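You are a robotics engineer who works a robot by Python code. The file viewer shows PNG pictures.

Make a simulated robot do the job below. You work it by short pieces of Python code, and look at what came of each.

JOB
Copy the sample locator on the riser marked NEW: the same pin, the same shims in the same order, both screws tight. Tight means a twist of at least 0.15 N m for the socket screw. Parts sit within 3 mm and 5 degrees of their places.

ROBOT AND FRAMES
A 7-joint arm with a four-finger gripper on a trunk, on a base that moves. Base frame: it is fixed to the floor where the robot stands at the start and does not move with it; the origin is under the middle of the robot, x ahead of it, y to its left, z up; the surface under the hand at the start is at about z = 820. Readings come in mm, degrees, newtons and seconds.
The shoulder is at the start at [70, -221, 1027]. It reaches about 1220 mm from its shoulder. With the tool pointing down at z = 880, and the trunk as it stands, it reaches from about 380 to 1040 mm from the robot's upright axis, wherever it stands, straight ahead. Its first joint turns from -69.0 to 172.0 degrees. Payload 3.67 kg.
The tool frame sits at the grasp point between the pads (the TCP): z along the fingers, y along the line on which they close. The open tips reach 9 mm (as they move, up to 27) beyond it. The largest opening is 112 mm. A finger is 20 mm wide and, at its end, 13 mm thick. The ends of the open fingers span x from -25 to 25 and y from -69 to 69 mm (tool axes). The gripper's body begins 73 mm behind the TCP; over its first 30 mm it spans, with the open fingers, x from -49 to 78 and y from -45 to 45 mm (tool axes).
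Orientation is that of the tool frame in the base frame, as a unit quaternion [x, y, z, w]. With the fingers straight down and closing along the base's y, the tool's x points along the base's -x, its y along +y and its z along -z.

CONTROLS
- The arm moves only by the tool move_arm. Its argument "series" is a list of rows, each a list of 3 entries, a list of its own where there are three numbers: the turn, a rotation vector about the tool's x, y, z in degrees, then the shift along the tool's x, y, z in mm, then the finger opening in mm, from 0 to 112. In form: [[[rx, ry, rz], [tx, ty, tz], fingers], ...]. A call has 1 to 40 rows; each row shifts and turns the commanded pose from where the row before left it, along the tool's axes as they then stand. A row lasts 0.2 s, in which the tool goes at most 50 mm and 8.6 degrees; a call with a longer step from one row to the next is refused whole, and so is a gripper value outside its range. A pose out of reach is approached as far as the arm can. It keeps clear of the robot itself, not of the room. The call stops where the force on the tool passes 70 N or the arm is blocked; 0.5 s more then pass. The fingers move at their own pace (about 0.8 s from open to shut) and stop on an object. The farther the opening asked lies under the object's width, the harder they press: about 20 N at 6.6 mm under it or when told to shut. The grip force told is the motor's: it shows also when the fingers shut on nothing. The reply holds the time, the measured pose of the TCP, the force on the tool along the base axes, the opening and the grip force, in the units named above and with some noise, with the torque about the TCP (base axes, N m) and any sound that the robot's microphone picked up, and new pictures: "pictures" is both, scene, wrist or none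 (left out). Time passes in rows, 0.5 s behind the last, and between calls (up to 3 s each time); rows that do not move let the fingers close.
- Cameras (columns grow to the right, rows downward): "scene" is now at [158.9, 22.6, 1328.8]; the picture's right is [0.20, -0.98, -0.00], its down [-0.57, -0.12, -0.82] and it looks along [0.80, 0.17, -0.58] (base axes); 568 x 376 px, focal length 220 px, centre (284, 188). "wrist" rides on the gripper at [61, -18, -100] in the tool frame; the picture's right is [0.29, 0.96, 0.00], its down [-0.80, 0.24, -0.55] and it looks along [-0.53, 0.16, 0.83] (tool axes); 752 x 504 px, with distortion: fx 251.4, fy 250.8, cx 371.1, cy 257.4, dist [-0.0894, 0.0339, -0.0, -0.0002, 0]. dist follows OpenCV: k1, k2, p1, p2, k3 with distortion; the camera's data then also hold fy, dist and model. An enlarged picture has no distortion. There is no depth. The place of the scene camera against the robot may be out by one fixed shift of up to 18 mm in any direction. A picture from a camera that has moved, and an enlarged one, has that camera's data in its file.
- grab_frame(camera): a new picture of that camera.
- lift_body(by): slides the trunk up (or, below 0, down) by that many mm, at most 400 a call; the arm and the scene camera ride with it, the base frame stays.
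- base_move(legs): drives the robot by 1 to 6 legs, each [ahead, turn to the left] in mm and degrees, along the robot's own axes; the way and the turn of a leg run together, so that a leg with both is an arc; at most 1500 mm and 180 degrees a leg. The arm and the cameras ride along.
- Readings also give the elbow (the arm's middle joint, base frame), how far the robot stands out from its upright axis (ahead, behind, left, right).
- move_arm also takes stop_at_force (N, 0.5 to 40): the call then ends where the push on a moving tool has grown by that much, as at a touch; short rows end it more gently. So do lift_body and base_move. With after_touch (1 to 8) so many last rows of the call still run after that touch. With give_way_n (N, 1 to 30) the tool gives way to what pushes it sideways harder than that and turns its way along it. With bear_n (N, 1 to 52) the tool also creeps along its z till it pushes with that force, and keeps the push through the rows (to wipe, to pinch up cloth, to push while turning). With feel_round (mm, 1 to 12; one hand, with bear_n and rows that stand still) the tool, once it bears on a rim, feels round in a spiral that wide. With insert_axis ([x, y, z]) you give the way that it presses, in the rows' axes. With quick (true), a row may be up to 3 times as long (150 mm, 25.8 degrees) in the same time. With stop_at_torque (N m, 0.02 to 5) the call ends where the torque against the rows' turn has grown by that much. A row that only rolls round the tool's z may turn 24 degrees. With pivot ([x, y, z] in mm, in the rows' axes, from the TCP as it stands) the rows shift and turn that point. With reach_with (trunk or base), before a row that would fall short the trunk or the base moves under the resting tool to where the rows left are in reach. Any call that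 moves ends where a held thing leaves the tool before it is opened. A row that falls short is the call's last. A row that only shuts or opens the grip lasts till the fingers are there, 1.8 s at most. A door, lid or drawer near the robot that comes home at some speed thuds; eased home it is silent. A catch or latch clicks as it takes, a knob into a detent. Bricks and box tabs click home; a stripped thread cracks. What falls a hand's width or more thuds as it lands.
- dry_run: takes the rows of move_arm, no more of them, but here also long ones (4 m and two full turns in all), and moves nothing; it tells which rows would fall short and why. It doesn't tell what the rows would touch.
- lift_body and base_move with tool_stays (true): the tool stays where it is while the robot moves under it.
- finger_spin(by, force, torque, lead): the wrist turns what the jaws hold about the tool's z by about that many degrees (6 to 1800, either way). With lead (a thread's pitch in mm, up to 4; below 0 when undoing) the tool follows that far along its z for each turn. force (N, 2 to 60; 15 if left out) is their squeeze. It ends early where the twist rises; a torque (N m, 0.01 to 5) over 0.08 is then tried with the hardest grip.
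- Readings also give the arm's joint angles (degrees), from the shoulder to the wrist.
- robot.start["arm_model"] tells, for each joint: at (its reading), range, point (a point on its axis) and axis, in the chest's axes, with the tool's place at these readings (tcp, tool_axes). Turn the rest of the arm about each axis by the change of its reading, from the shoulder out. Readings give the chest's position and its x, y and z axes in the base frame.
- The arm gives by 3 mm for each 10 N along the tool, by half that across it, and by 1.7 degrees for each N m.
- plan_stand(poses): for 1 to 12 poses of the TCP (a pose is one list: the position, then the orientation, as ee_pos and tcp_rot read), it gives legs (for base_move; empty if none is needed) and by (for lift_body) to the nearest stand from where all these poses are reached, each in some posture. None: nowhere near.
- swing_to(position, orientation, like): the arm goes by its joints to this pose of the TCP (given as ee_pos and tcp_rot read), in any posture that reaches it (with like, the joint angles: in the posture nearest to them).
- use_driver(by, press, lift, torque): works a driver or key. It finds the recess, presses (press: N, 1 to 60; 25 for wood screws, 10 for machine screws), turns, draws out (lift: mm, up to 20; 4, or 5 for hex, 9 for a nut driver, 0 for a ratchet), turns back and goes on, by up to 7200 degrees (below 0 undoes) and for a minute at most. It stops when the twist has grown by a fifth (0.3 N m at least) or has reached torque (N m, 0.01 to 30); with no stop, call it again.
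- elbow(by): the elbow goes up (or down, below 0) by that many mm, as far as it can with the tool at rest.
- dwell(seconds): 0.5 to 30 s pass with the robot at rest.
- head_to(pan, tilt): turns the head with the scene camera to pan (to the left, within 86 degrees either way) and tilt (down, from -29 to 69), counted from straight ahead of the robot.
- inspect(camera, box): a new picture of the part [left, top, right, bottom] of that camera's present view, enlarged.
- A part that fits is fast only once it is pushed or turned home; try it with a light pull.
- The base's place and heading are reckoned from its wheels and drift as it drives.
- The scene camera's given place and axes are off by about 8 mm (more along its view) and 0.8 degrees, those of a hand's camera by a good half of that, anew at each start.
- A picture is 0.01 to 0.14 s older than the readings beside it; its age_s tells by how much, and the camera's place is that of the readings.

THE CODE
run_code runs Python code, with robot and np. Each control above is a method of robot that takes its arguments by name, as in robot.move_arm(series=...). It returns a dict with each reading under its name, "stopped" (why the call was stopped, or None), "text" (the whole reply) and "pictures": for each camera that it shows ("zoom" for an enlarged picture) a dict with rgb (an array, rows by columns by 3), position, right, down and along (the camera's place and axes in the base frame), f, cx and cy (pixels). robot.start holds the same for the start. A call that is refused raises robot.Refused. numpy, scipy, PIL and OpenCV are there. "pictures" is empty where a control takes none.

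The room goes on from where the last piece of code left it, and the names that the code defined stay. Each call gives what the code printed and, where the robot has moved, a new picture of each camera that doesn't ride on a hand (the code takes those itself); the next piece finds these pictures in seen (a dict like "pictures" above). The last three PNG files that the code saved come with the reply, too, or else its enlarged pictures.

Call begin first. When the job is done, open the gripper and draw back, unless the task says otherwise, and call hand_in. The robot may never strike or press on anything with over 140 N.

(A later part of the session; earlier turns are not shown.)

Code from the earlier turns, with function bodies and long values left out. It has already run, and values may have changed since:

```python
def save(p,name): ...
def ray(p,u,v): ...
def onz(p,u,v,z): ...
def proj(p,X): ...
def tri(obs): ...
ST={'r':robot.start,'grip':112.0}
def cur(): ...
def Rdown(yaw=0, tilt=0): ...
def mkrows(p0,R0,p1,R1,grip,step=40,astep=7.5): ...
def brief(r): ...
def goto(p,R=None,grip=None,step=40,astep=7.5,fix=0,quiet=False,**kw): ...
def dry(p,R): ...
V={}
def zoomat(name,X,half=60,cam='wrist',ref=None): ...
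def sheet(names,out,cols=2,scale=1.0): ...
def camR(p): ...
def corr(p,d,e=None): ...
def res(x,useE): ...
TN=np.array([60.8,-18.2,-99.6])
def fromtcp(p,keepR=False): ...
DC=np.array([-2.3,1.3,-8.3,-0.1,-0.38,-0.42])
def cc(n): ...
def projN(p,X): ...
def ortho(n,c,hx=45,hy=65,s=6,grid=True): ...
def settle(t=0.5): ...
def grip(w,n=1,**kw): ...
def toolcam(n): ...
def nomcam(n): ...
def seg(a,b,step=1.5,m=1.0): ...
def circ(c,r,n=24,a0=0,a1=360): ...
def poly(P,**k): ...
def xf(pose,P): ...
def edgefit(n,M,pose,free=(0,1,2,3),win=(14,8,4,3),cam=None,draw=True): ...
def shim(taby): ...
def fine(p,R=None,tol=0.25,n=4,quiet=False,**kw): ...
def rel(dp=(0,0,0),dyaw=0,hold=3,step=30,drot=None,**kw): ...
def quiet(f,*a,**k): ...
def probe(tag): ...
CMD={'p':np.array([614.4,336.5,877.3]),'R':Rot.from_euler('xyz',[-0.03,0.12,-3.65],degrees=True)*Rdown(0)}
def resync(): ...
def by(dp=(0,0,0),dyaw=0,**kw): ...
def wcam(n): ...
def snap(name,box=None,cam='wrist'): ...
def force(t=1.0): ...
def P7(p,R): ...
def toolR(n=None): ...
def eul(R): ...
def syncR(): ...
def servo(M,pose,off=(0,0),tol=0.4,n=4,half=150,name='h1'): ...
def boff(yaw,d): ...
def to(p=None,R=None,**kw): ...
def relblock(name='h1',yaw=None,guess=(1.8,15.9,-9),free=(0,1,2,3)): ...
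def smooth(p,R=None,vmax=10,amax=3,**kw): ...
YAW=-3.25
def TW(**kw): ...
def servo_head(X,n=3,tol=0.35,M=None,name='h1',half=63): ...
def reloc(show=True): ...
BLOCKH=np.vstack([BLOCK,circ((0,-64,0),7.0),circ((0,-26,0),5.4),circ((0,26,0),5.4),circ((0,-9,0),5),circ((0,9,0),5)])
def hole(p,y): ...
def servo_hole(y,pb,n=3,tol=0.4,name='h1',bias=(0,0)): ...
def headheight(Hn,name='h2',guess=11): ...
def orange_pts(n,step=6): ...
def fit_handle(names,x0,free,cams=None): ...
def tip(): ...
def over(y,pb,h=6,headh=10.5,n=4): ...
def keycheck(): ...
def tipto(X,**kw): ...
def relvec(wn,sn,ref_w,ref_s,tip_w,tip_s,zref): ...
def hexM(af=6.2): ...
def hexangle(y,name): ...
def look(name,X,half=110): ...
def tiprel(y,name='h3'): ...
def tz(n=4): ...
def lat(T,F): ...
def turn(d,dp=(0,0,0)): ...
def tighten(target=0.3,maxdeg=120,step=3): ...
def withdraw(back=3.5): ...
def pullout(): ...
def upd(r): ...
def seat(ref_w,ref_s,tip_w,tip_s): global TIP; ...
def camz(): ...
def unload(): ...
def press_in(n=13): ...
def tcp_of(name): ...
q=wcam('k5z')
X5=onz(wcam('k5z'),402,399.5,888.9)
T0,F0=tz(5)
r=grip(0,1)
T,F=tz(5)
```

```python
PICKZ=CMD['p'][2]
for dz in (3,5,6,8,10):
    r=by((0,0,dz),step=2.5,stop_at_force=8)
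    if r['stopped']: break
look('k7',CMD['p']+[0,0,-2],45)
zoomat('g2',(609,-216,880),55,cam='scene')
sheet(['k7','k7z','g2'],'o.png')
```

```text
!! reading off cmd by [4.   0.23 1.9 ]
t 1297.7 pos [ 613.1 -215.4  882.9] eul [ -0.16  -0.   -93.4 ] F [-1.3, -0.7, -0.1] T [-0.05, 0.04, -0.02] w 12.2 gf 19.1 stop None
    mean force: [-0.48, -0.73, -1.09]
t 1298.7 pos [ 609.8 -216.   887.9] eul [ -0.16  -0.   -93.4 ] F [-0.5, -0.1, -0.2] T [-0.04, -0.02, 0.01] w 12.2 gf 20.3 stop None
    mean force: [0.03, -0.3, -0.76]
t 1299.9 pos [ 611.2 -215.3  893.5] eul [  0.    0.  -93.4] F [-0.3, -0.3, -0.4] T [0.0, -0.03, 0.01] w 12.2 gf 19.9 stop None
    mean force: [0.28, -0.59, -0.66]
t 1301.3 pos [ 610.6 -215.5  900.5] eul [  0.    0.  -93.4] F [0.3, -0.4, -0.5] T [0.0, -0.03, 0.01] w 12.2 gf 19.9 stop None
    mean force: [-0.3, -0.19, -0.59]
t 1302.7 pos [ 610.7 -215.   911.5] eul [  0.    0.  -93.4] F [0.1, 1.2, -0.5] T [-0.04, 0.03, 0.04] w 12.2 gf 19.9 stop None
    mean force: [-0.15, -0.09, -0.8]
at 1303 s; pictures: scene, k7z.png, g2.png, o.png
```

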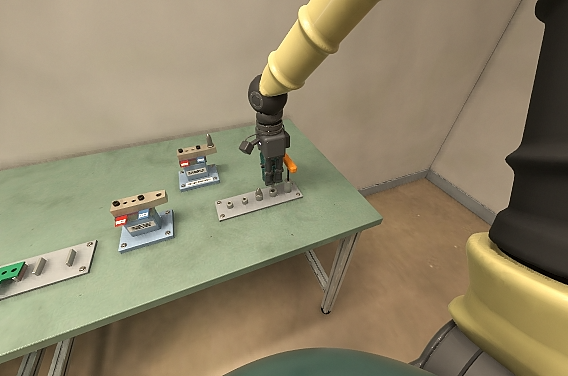

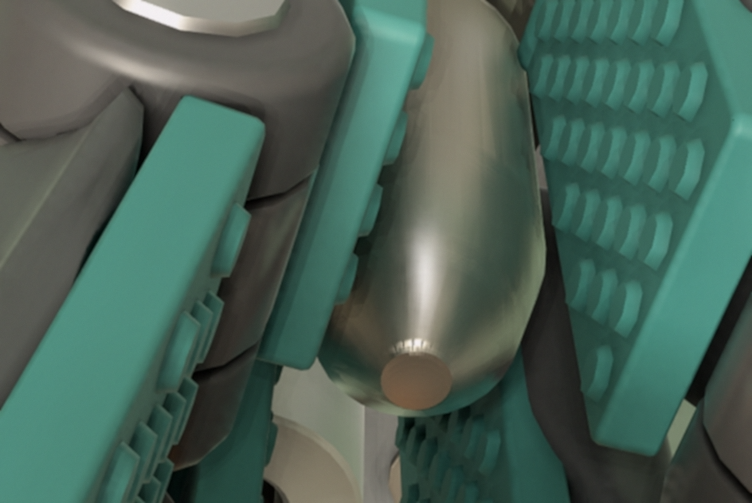

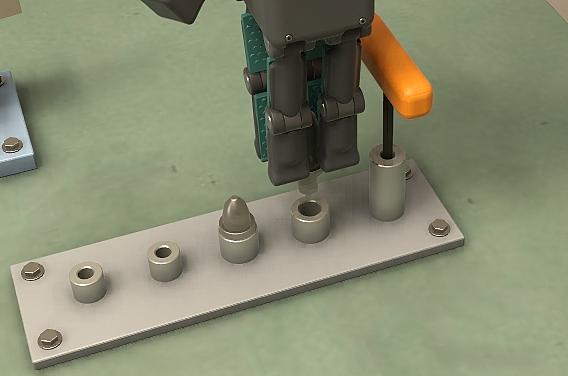

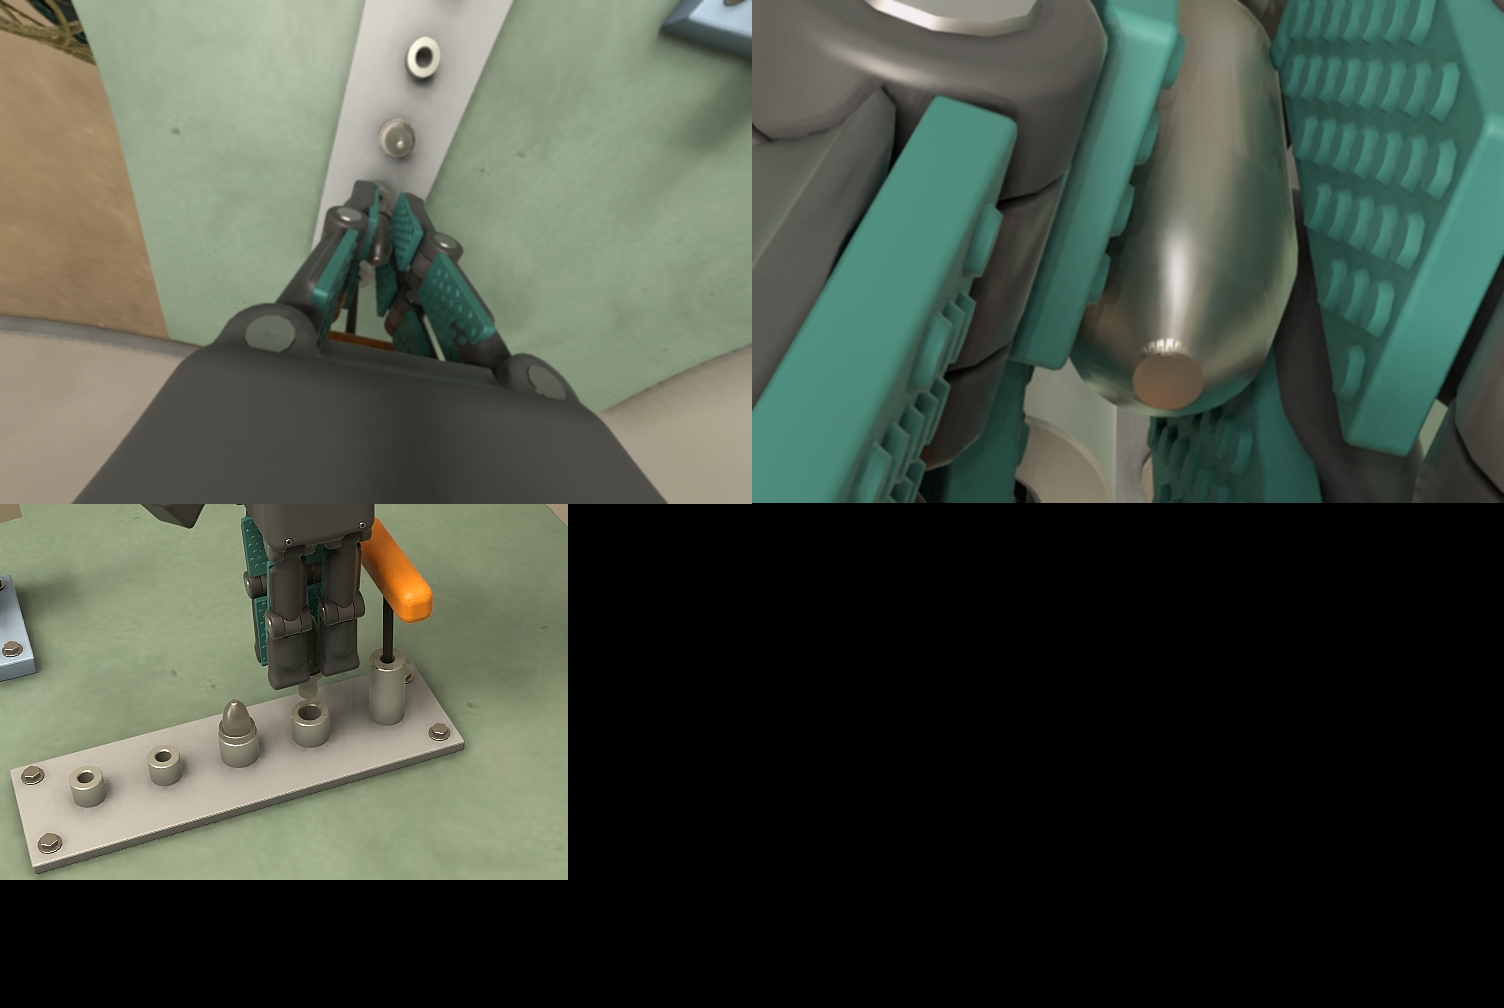

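```python
r=smooth((609.1,-212,1030),vmax=12)
H=hole(np.array([633,140.5,936,-2.6]),-64);print(H)
print(dry((H[0],H[1],1020),Rdown(YAW)))
r=smooth((H[0],H[1],1020),Rdown(YAW),vmax=22,amax=6)
r=robot.head_to(pan=5,tilt=42);upd(r)
reloc()
look('h1',(630,120,936),150)
pb,im=edgefit('h1z',BLOCKH,(633,140.5,936,-2.6),win=(14,8,4,3))
print(pb,hole(pb,-64)-CMD['p'])
zoomat('g2',(630,77,960),60,cam='scene')
V['fit']=dict(V['h1z']);V['fit']['rgb']=np.array(im)
sheet(['h1','fit','g2'],'o.png')
```

```text
t 1306.9 pos [ 610.3 -211.8 1031.9] eul [  0.    0.  -93.4] F [0.0, 0.4, -0.8] T [-0.02, 0.0, 0.03] w 12.2 gf 19.4 stop None
[630.1   76.57 936.  ]
every row is in reach
t 1312.2 pos [ 633.4   76.9 1022.9] eul [-0.12  0.23 -3.44] F [-0.8, -0.2, -0.7] T [-0.02, -0.01, 0.01] w 12.2 gf 20.0 stop None
reloc [ 3.49 -0.22  2.81]
h1z pose [633.11 139.86 936.96  -2.97   0.     0.  ] n 257 / 312 inl 186 med 0.26
[633.11 139.86 936.96  -2.97   0.     0.  ] [ -3.79  -0.41 -85.85]
at 1314 s; pictures: scene, h1z.png, g2.png, o.png
```

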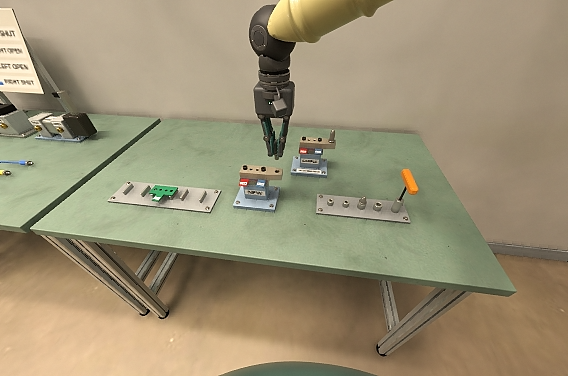

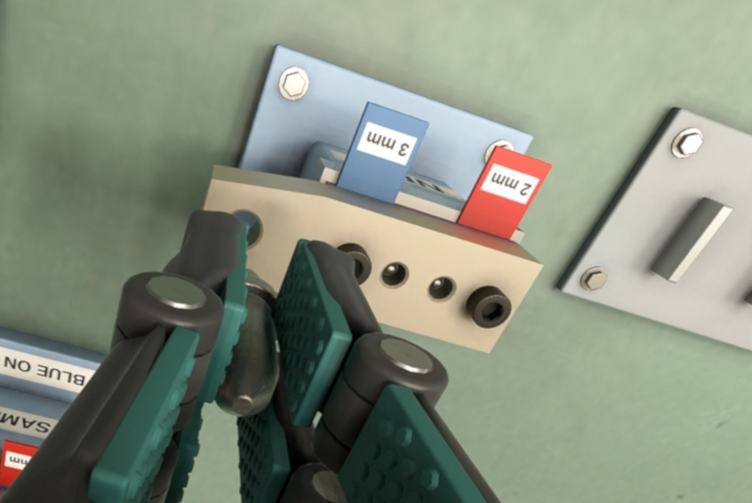

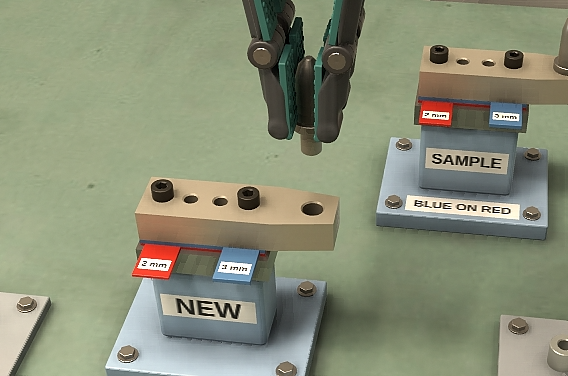

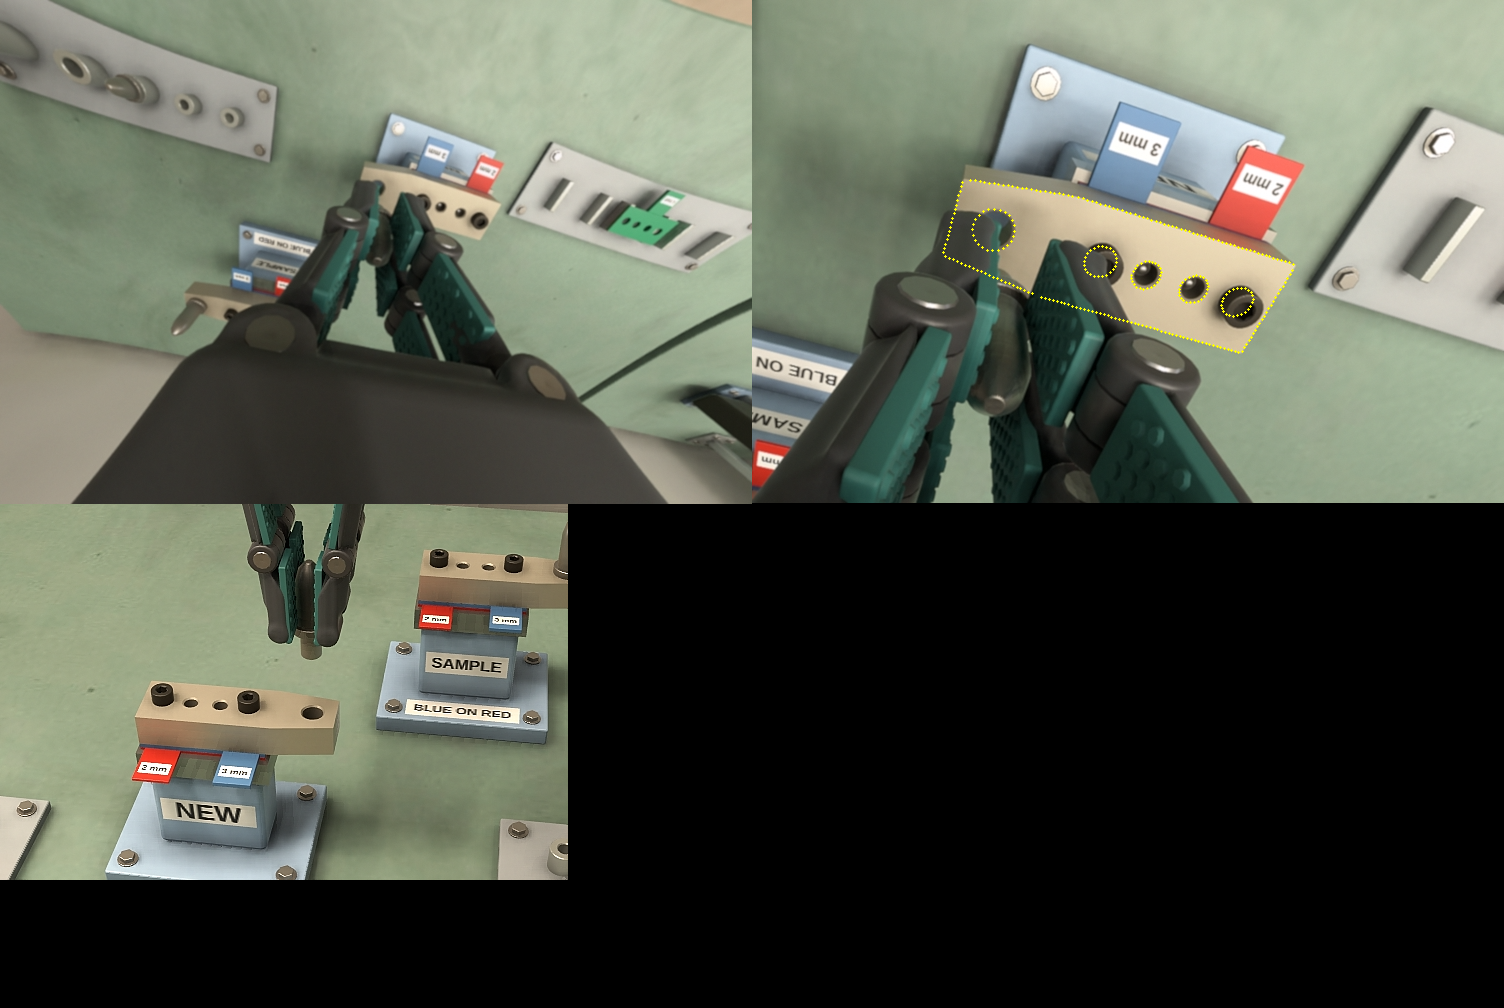

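```python
H=hole(pb,-64)
r=to((H[0],H[1],993),Rdown(YAW),step=6,stop_at_force=3)
assert not r['stopped']
pb,im=servo_hole(-64,pb,n=4)
print(pb)
zoomat('g2',(630,77,948),25,cam='scene')
look('k8',CMD['p']+[0,0,-25],45)
V['fit']=dict(V['h1z']);V['fit']['rgb']=np.array(im)
sheet(['k8z','fit','g2'],'o.png')
```

```text
t 1315.8 pos [629.4  77.2 992.5] eul [-0.12  0.23 -3.44] F [-0.4, -0.5, -0.8] T [0.02, -0.02, -0.03] w 12.2 gf 19.9 stop None
    mean force: [-0.62, 0.37, -0.79]
  hole rel [  0.44  -0.02 -56.23] [-0.02  0.07 -3.42]
  hole rel [  0.16  -0.88 -55.82] [-0.08  0.24 -3.44]
  hole rel [ -0.16   0.63 -56.29] [-0.14  0.16 -3.44]
  hole rel [ -0.26  -0.18 -55.97] [-0.19  0.2  -3.41]
[633.37 139.41 937.03  -3.04   0.     0.  ]
at 1321 s; pictures: scene, k8.png, k8z.png, o.png
```

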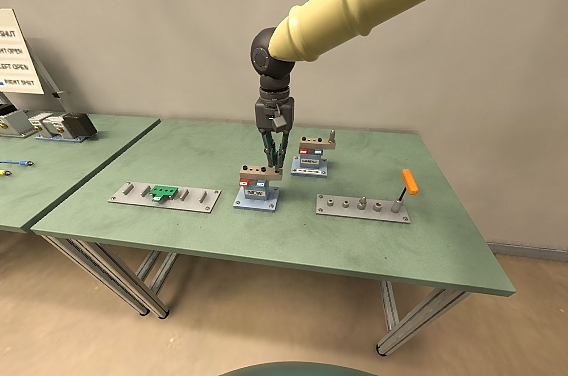

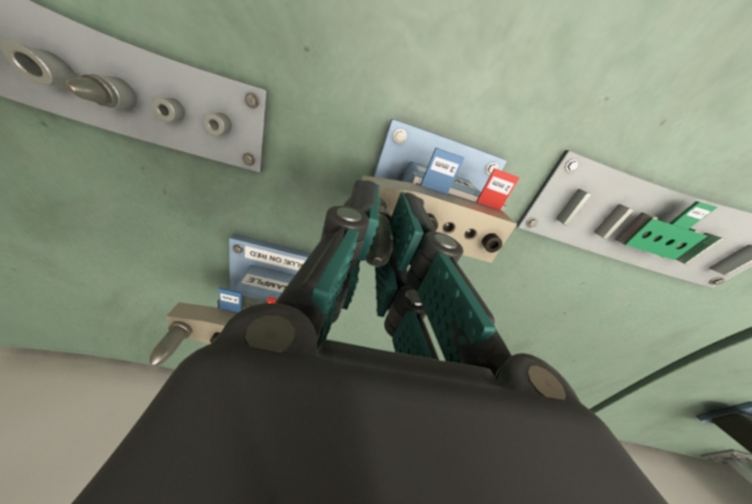

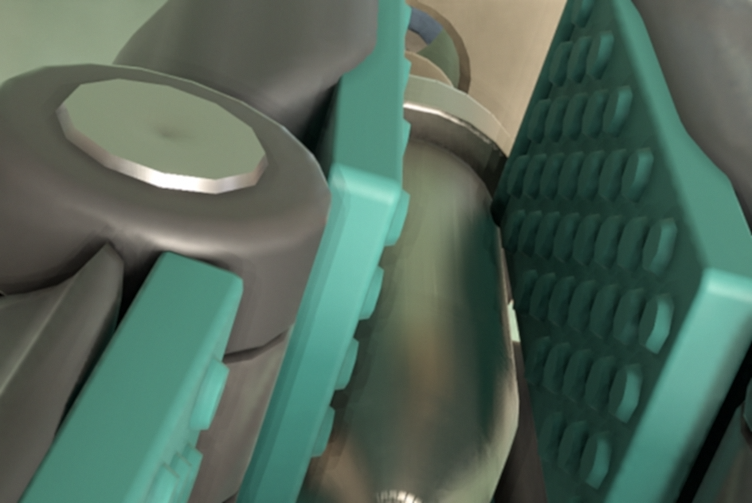

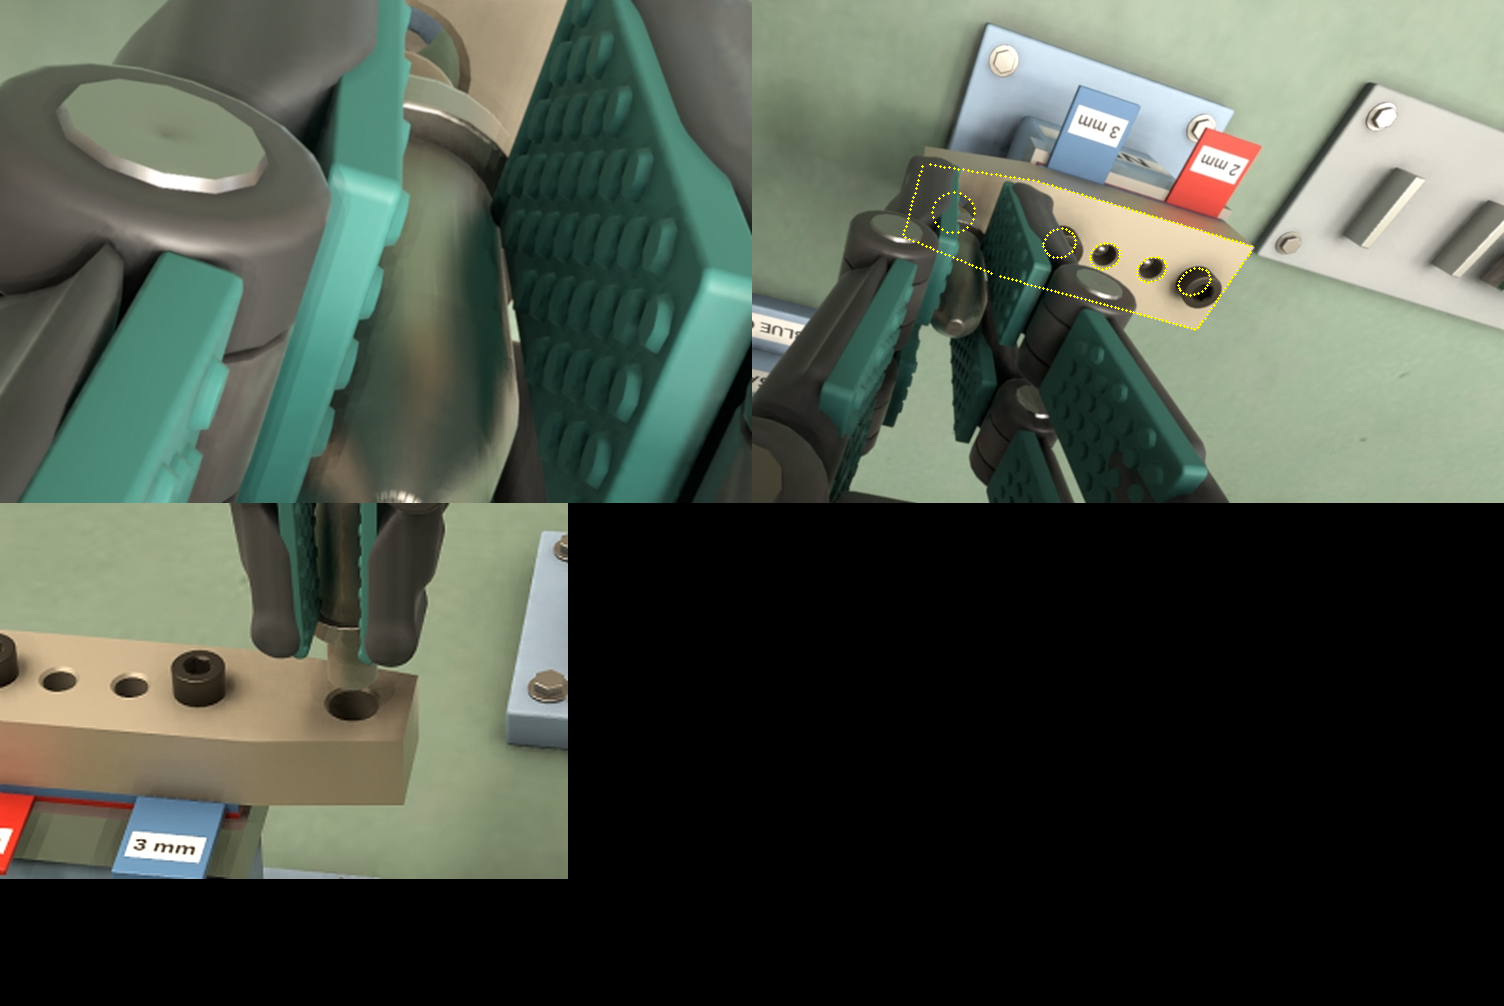

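```python
T0,F0=tz(5);print(T0,F0)
z0=camz()
r=by((0,0,-7),step=2,stop_at_force=3)
print('down',z0-camz())
for i in range(9):
    if r['stopped']: break
    r=by((0,0,-1.5),step=1.5,show=False);T,F=tz(3);print(i,T-T0,F-F0,'down',round(z0-camz(),1))
    if (F-F0)[2]>2.5: break
zoomat('g2',(630,77,948),25,cam='scene')
look('k8',CMD['p']+[0,0,-35],45)
sheet(['k8z','g2'],'o.png')
```

```text
[-0.01 -0.01  0.  ] [-0.24  0.   -1.  ]
t 1323.6 pos [629.8  77.  984.6] eul [-0.12  0.23 -3.44] F [0.0, -0.3, -0.3] T [-0.04, -0.02, 0.01] w 12.2 gf 19.7 stop None
    mean force: [-0.07, -0.23, -0.69]
down 7.3549999999999045
0 [0.   0.02 0.  ] [ 0.51 -0.13  0.03] down 9.5
1 [ 0.01 -0.04  0.01] [ 0.84 -0.7   0.  ] down 10.5
2 [ 0.02 -0.12  0.01] [3.21 0.57 2.2 ] down 11.4
3 [ 0.06 -0.14 -0.01] [2.74 0.9  2.53] down 12.5
at 1331 s; pictures: scene, k8.png, k8z.png, o.png
```

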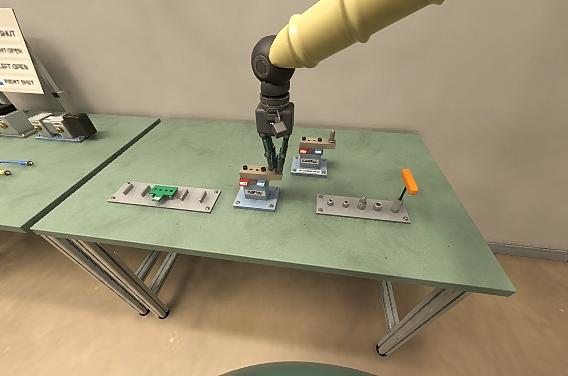

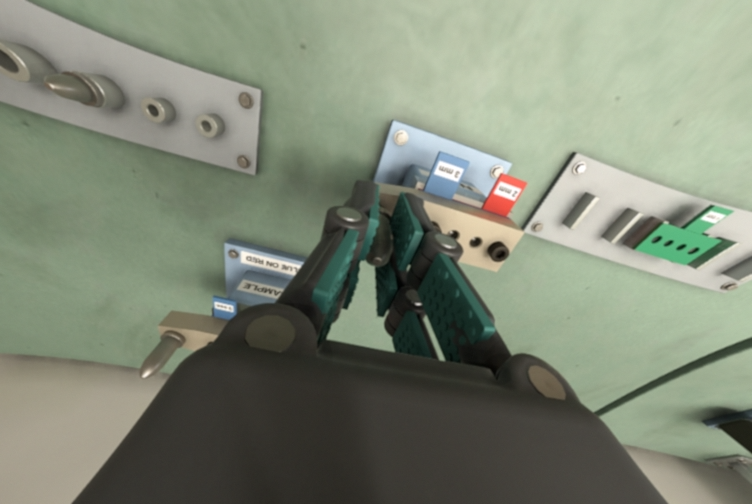

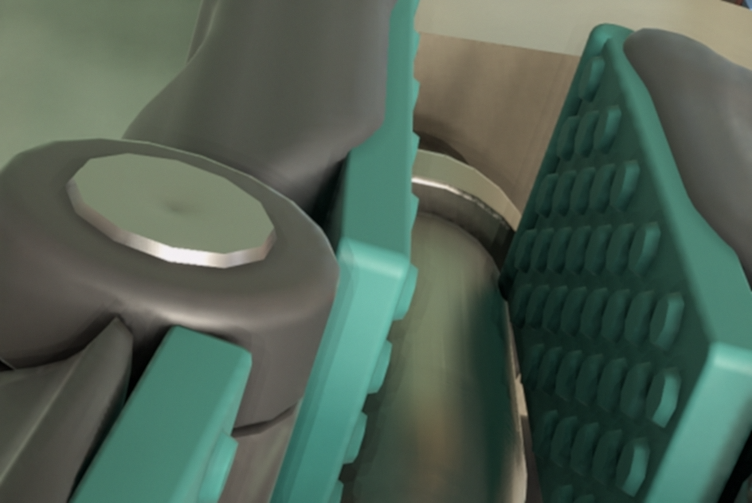

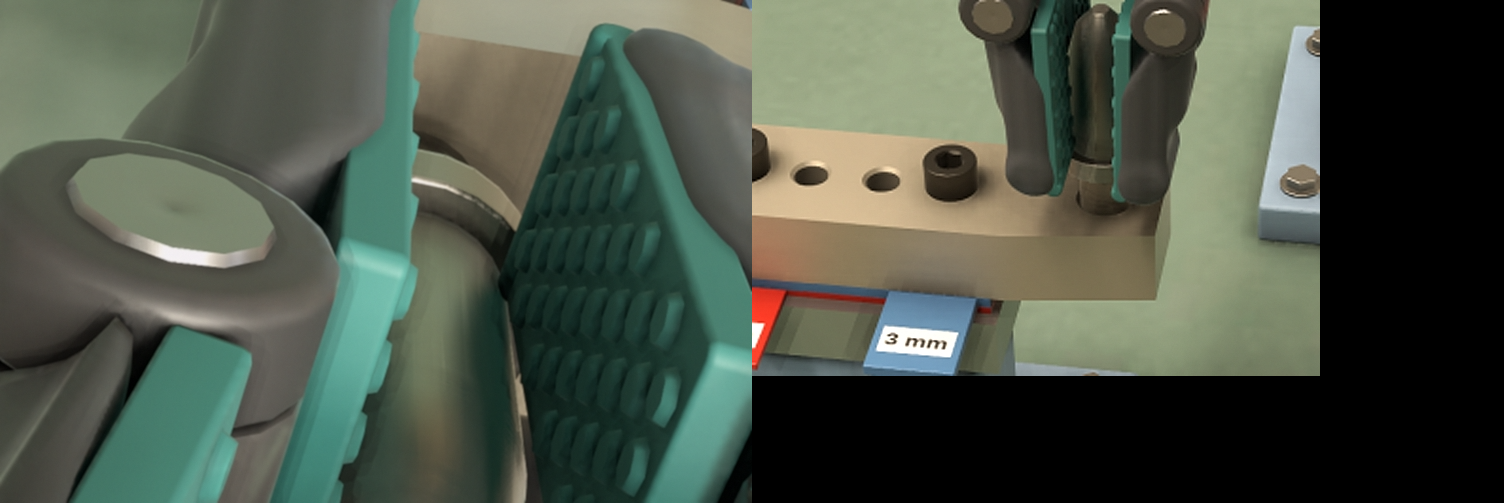

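```python
def latp(T,F):
    dT=T-T0;dF=F-F0
    return 0.5*dF[:2]+0.5*np.array([-dT[1],dT[0]])/0.045
by((0.7,0.2,0),show=False);T,F=tz(3);print(T-T0,F-F0)
for i in range(16):
    L=latp(T,F)
    d=np.clip(L*0.2,-0.5,0.5) if np.linalg.norm(L)>0.9 else np.zeros(2)
    r=by((d[0],d[1],-1.0),step=1.5,show=False);T,F=tz(3);print(i,T-T0,F-F0,'down',round(z0-camz(),1),CMD['p'])
    if (F-F0)[2]>5: break
zoomat('g2',(630,77,948),25,cam='scene')
look('k8',CMD['p']+[0,0,-25],45)
sheet(['k8z','g2'],'o.png')
```

```text
[ 0.03 -0.01 -0.  ] [0.84 0.7  3.43]
0 [ 0.07  0.03 -0.01] [-0.03  1.    3.23] down 12.5 [630.94  75.88 979.  ]
1 [-0.06 -0.01 -0.01] [ 0.11 -1.43  4.4 ] down 14.0 [630.87  76.13 978.  ]
2 [-0.    0.02  0.01] [-0.03 -0.17  3.37] down 15.6 [630.91  75.86 977.  ]
3 [0.03 0.02 0.  ] [0.37 0.27 3.6 ] down 17.0 [630.91  75.86 976.  ]
4 [0.03 0.04 0.  ] [0.11 0.73 3.7 ] down 18.0 [630.91  75.86 975.  ]
5 [0.06 0.04 0.  ] [-0.39  0.73  4.4 ] down 18.0 [630.91  75.86 974.  ]
6 [0.03 0.03 0.  ] [-0.13  0.4   4.23] down 18.1 [630.78  76.08 973.  ]
7 [ 0.02  0.01 -0.01] [-0.23  0.7   5.37] down 18.4 [630.78  76.08 972.  ]
at 1346 s; pictures: scene, k8.png, k8z.png, o.png
```

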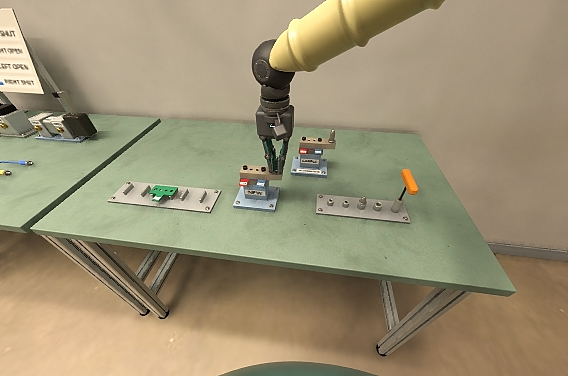

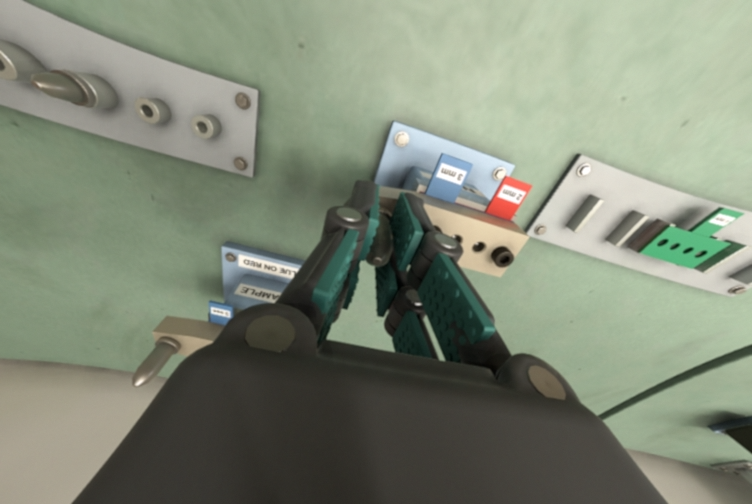

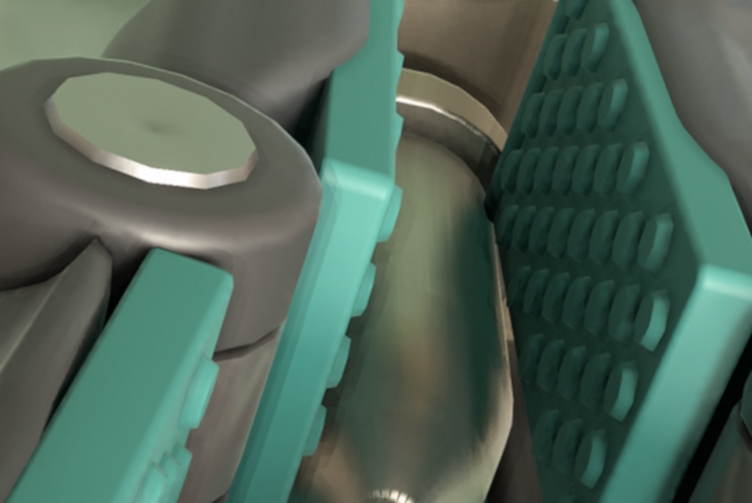

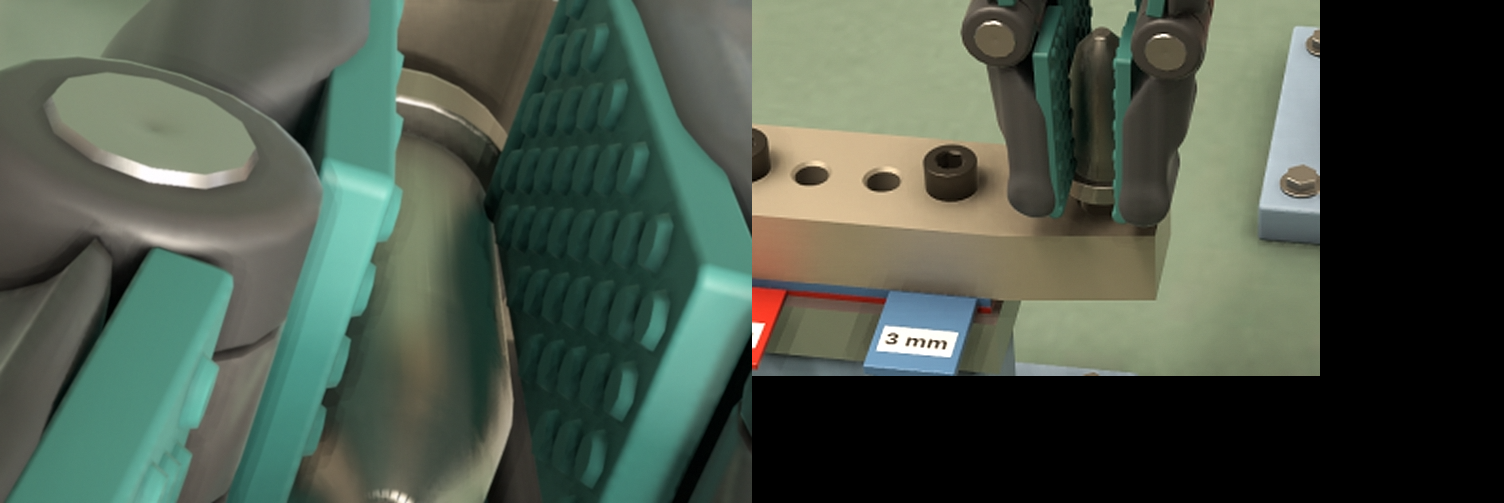

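```python
for i in range(12):
    L=latp(T,F)
    d=np.clip(L*0.15,-0.4,0.4) if np.linalg.norm(L)>1.2 else np.zeros(2)
    r=by((d[0],d[1],-1.0),step=1.5,show=False);T,F=tz(3);print(i,T-T0,F-F0,'down',round(z0-camz(),1),CMD['p'],ST['r']['width'])
    if (F-F0)[2]>13: break
zoomat('g2',(630,77,948),25,cam='scene')
look('k9',CMD['p']+[0,0,-25],45)
sheet(['k8z','k9z','g2'],'o.png')
```

```text
0 [ 0.03  0.   -0.01] [-0.23  0.97  5.97] down 18.9 [630.78  76.08 971.  ] 12.2
1 [0.04 0.01 0.02] [0.84 1.2  8.23] down 20.0 [630.78  76.08 970.  ] 12.2
2 [0.03 0.03 0.01] [-0.03 -0.67  8.37] down 20.0 [630.78  76.08 969.  ] 12.2
3 [ 0.02  0.01 -0.02] [ 0.17  0.17 10.  ] down 20.2 [630.78  76.08 968.  ] 12.2
!! reading off cmd by [0.02 0.72 4.7 ]
4 [0.   0.02 0.  ] [ 0.67  0.07 13.1 ] down 20.4 [630.78  76.08 967.  ] 12.2
at 1354 s; pictures: scene, k9.png, k9z.png, o.png
```

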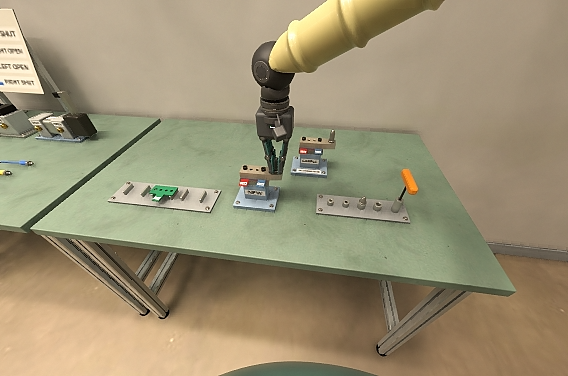

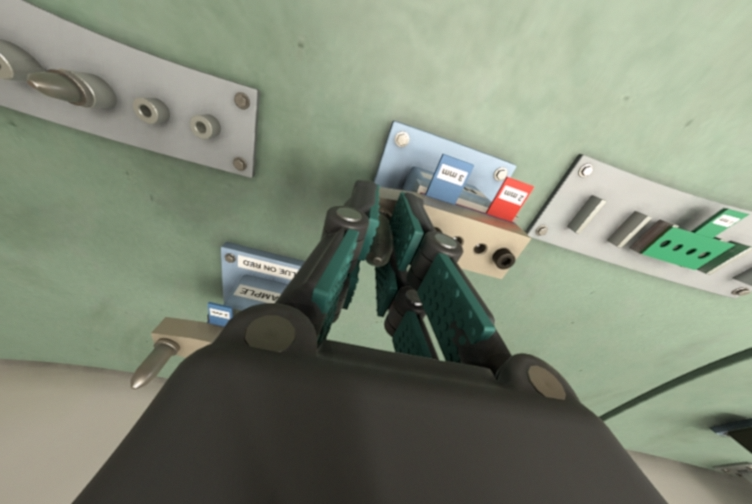

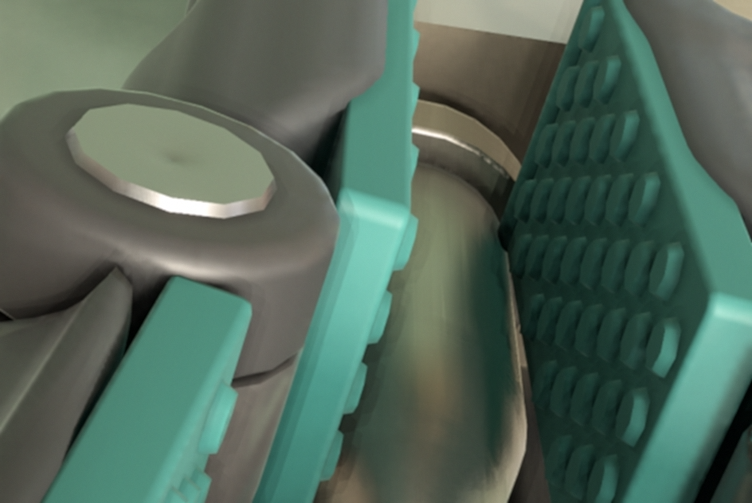

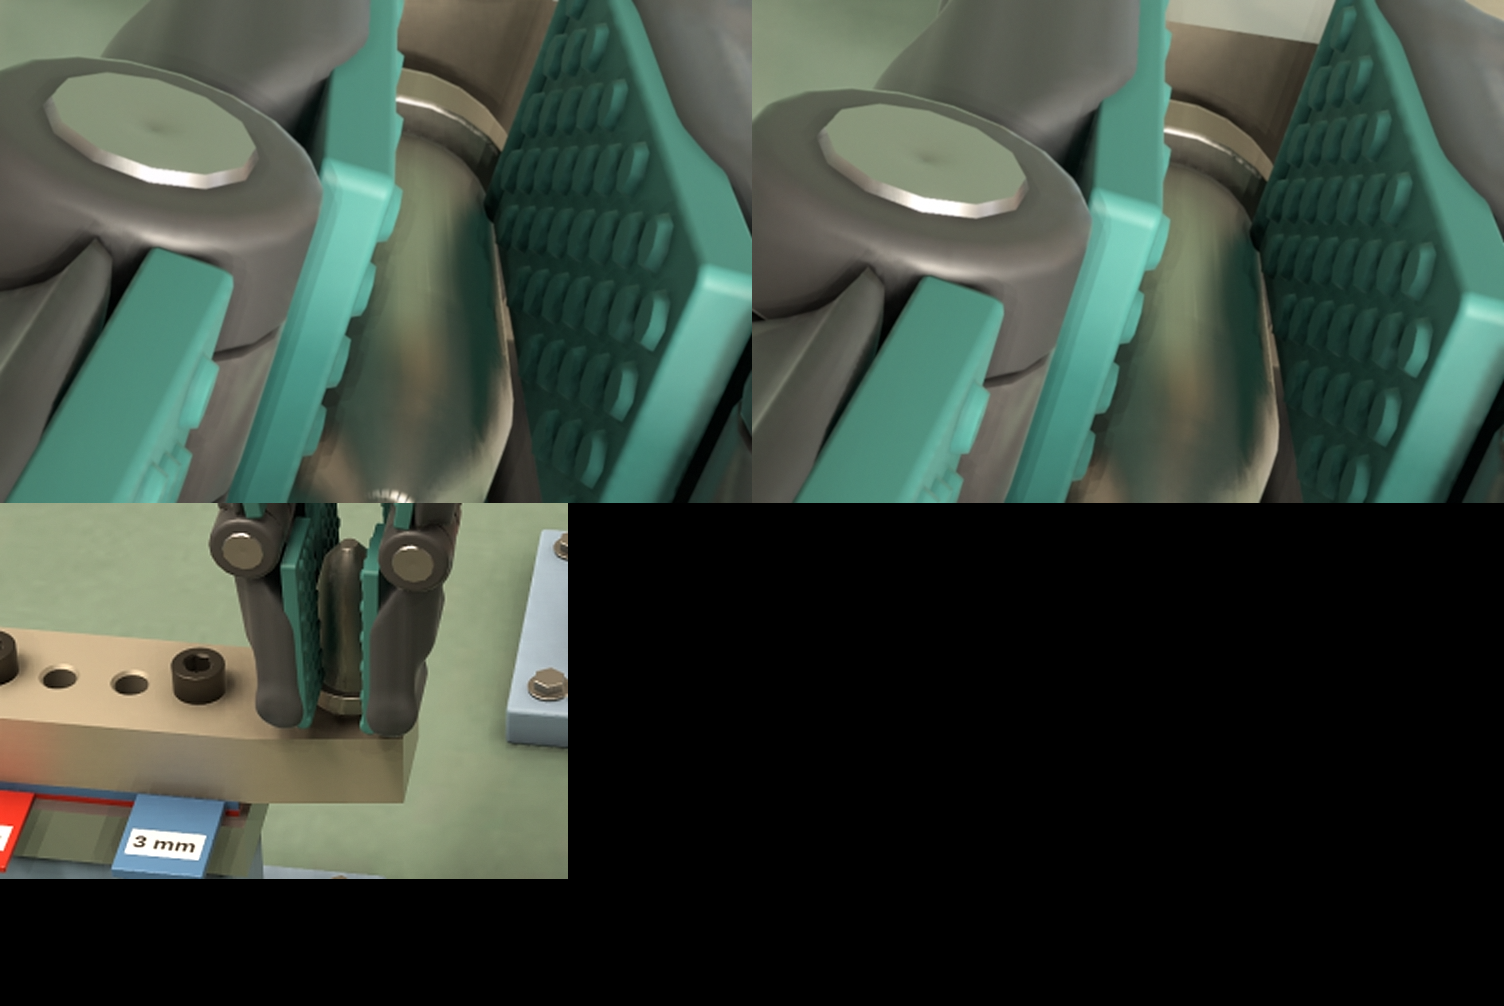

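```python
import builtins
for i in range(12):
    L=latp(T,F)
    d=np.clip(L*0.15,-0.4,0.4) if np.linalg.norm(L)>1.5 else np.zeros(2)
    r=by((d[0],d[1],-1.0),step=1.5,show=False);T,F=tz(3);print(i,T-T0,F-F0,'down',round(z0-camz(),1),CMD['p'],ST['r']['width'])
    if (F-F0)[2]>26: break
V['g3']=V['g2']
zoomat('g2',(630,77,948),25,cam='scene')
look('k10',CMD['p']+[0,0,-20],45)
sheet(['k9z','k10z','g3','g2'],'o.png')
```

```text
>> heard: snap
0 [0.04 0.01 0.02] [0.17 0.47 9.03] down 23.4 [630.78  76.08 966.  ] 12.2
1 [-0.06  0.    0.01] [ 0.14 -2.23  9.63] down 24.0 [630.78  76.08 965.  ] 12.2
2 [-0.02 -0.01 -0.01] [ 0.07  0.3  12.4 ] down 26.1 [630.78  75.81 964.  ] 12.2
3 [-0.04  0.    0.03] [ 0.01  0.47 12.7 ] down 26.2 [630.78  75.81 963.  ] 12.2
!! reading off cmd by [-0.38  0.99  4.4 ]
4 [-0.04  0.02  0.01] [ 0.11  0.8  17.87] down 26.2 [630.78  75.81 962.  ] 12.2
!! reading off cmd by [-0.38  0.99  5.4 ]
5 [-0.03  0.    0.01] [ 0.44  0.4  17.23] down 26.2 [630.78  75.81 961.  ] 12.2
!! reading off cmd by [-0.38  0.99  6.4 ]
6 [-0.04  0.02  0.03] [-0.26 -0.57 19.5 ] down 26.3 [630.78  75.81 960.  ] 12.2
!! reading off cmd by [-0.48  0.99  7.4 ]
7 [-0.06  0.04  0.01] [ 0.27 -0.17 23.8 ] down 26.3 [630.78  75.81 959.  ] 12.2
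!! reading off cmd by [-0.48  0.99  8.4 ]
8 [-0.02  0.04  0.02] [ 0.17 -0.67 23.93] down 25.3 [630.78  75.81 958.  ] 12.2
!! reading off cmd by [-0.38  0.99  9.4 ]
9 [-0.01  0.09  0.02] [-2.89 -0.5  26.47] down 25.3 [630.78  75.81 957.  ] 12.2
at 1371 s; pictures: scene, k10.png, k10z.png, o.png
```

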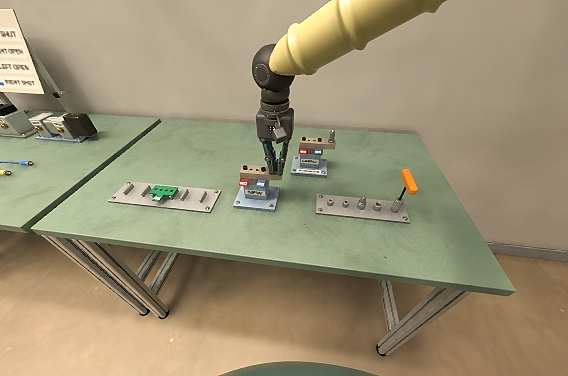

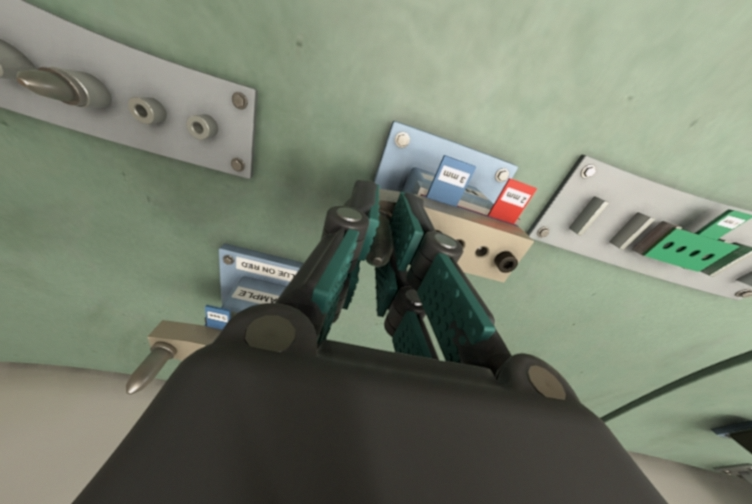

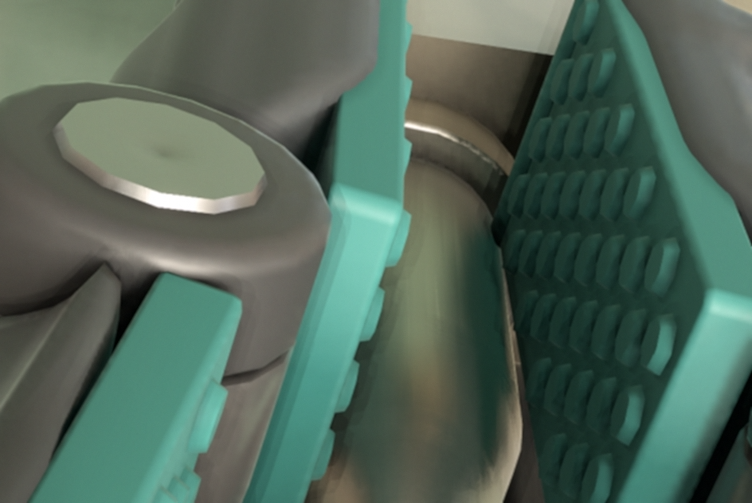

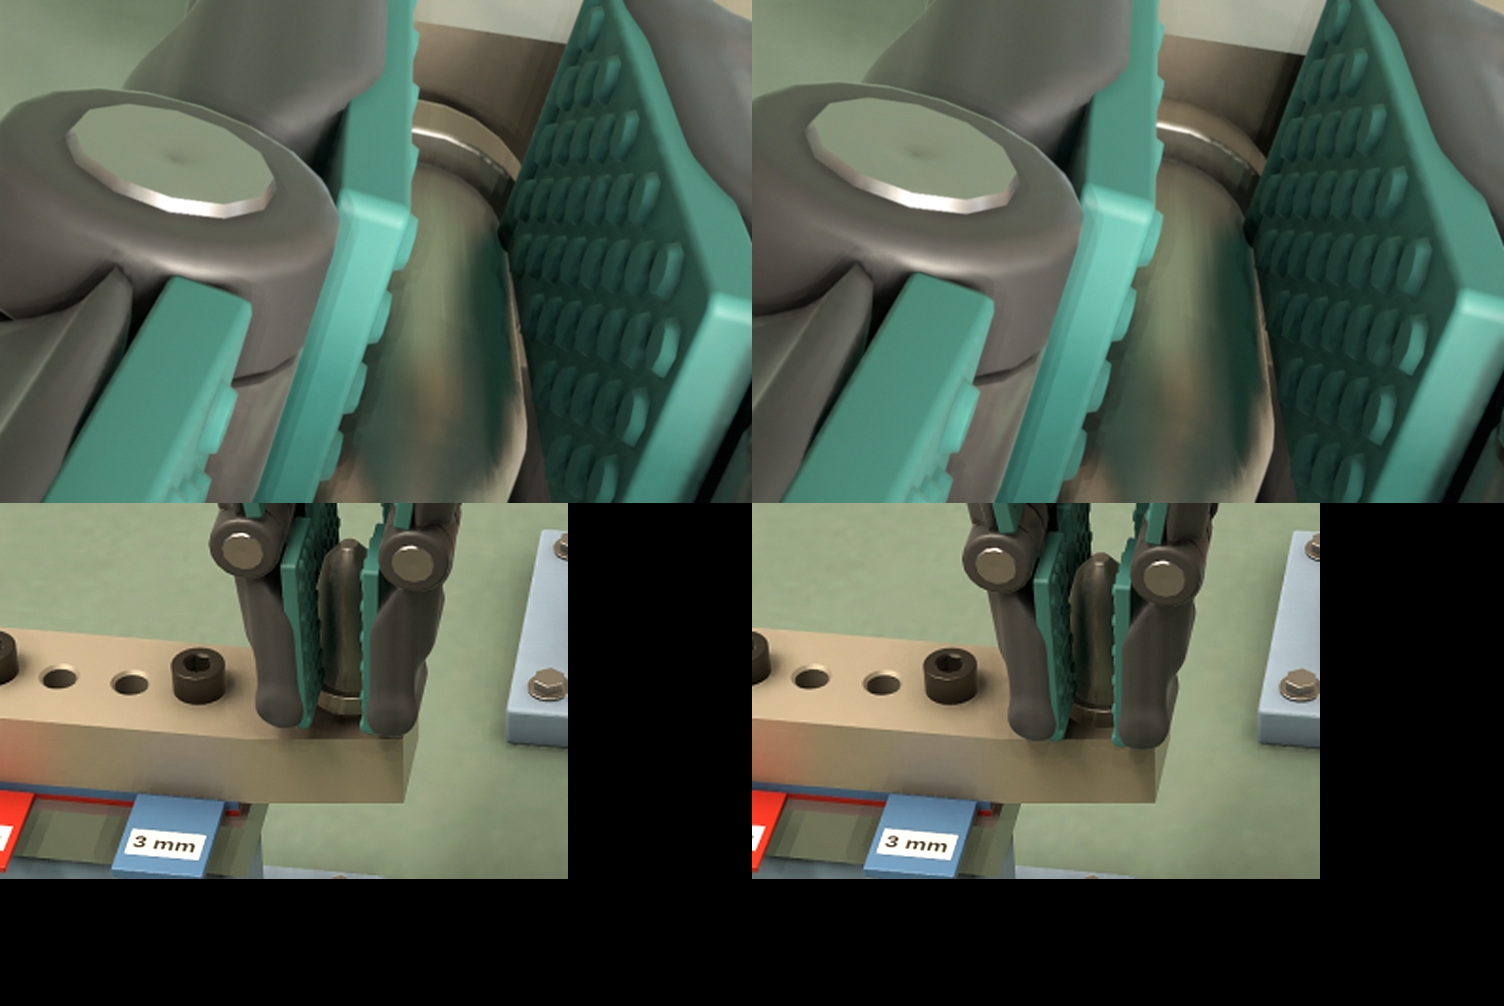

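```python
r=by((0,0,8.5),step=1.5,show=False);T,F=tz(3);print(T-T0,F-F0,'down',round(z0-camz(),1),CMD['p'])
for i in range(8):
    r=by((0,0,0.8),step=1.5,show=False);T,F=tz(3);print(i,T-T0,F-F0,'down',round(z0-camz(),1),CMD['p'])
    if (F-F0)[2]<-3.0: break
V['g3']=V['g2']
zoomat('g2',(630,77,948),25,cam='scene')
sheet(['g3','g2'],'o.png')
```

```text
[ 0.06 -0.01  0.01] [0.31 0.33 8.67] down 25.2 [630.78  75.81 965.5 ]
0 [ 0.06 -0.03 -0.01] [-0.09  0.63  5.7 ] down 25.1 [630.78  75.81 966.3 ]
1 [ 0.05 -0.03 -0.01] [0.11 1.07 3.63] down 25.1 [630.78  75.81 967.1 ]
2 [ 0.05 -0.04  0.02] [0.41 1.3  3.93] down 25.1 [630.78  75.81 967.9 ]
3 [0.03 0.01 0.02] [-2.59  0.7   2.07] down 24.9 [630.78  75.81 968.7 ]
4 [ 0.05  0.07 -0.01] [-2.83  0.97 -0.57] down 24.8 [630.78  75.81 969.5 ]
5 [0.15 0.02 0.01] [-0.36  3.37 -0.63] down 25.9 [630.78  75.81 970.3 ]
!! reading off cmd by [-0.08  0.79 -4.7 ]
6 [0.17 0.02 0.02] [-0.46  3.7  -2.63] down 25.9 [630.78  75.81 971.1 ]
!! reading off cmd by [ 0.02  0.79 -5.5 ]
7 [0.06 0.06 0.01] [-1.66  1.03 -6.97] down 24.9 [630.78  75.81 971.9 ]
at 1386 s; pictures: scene, g2.png, o.png
```

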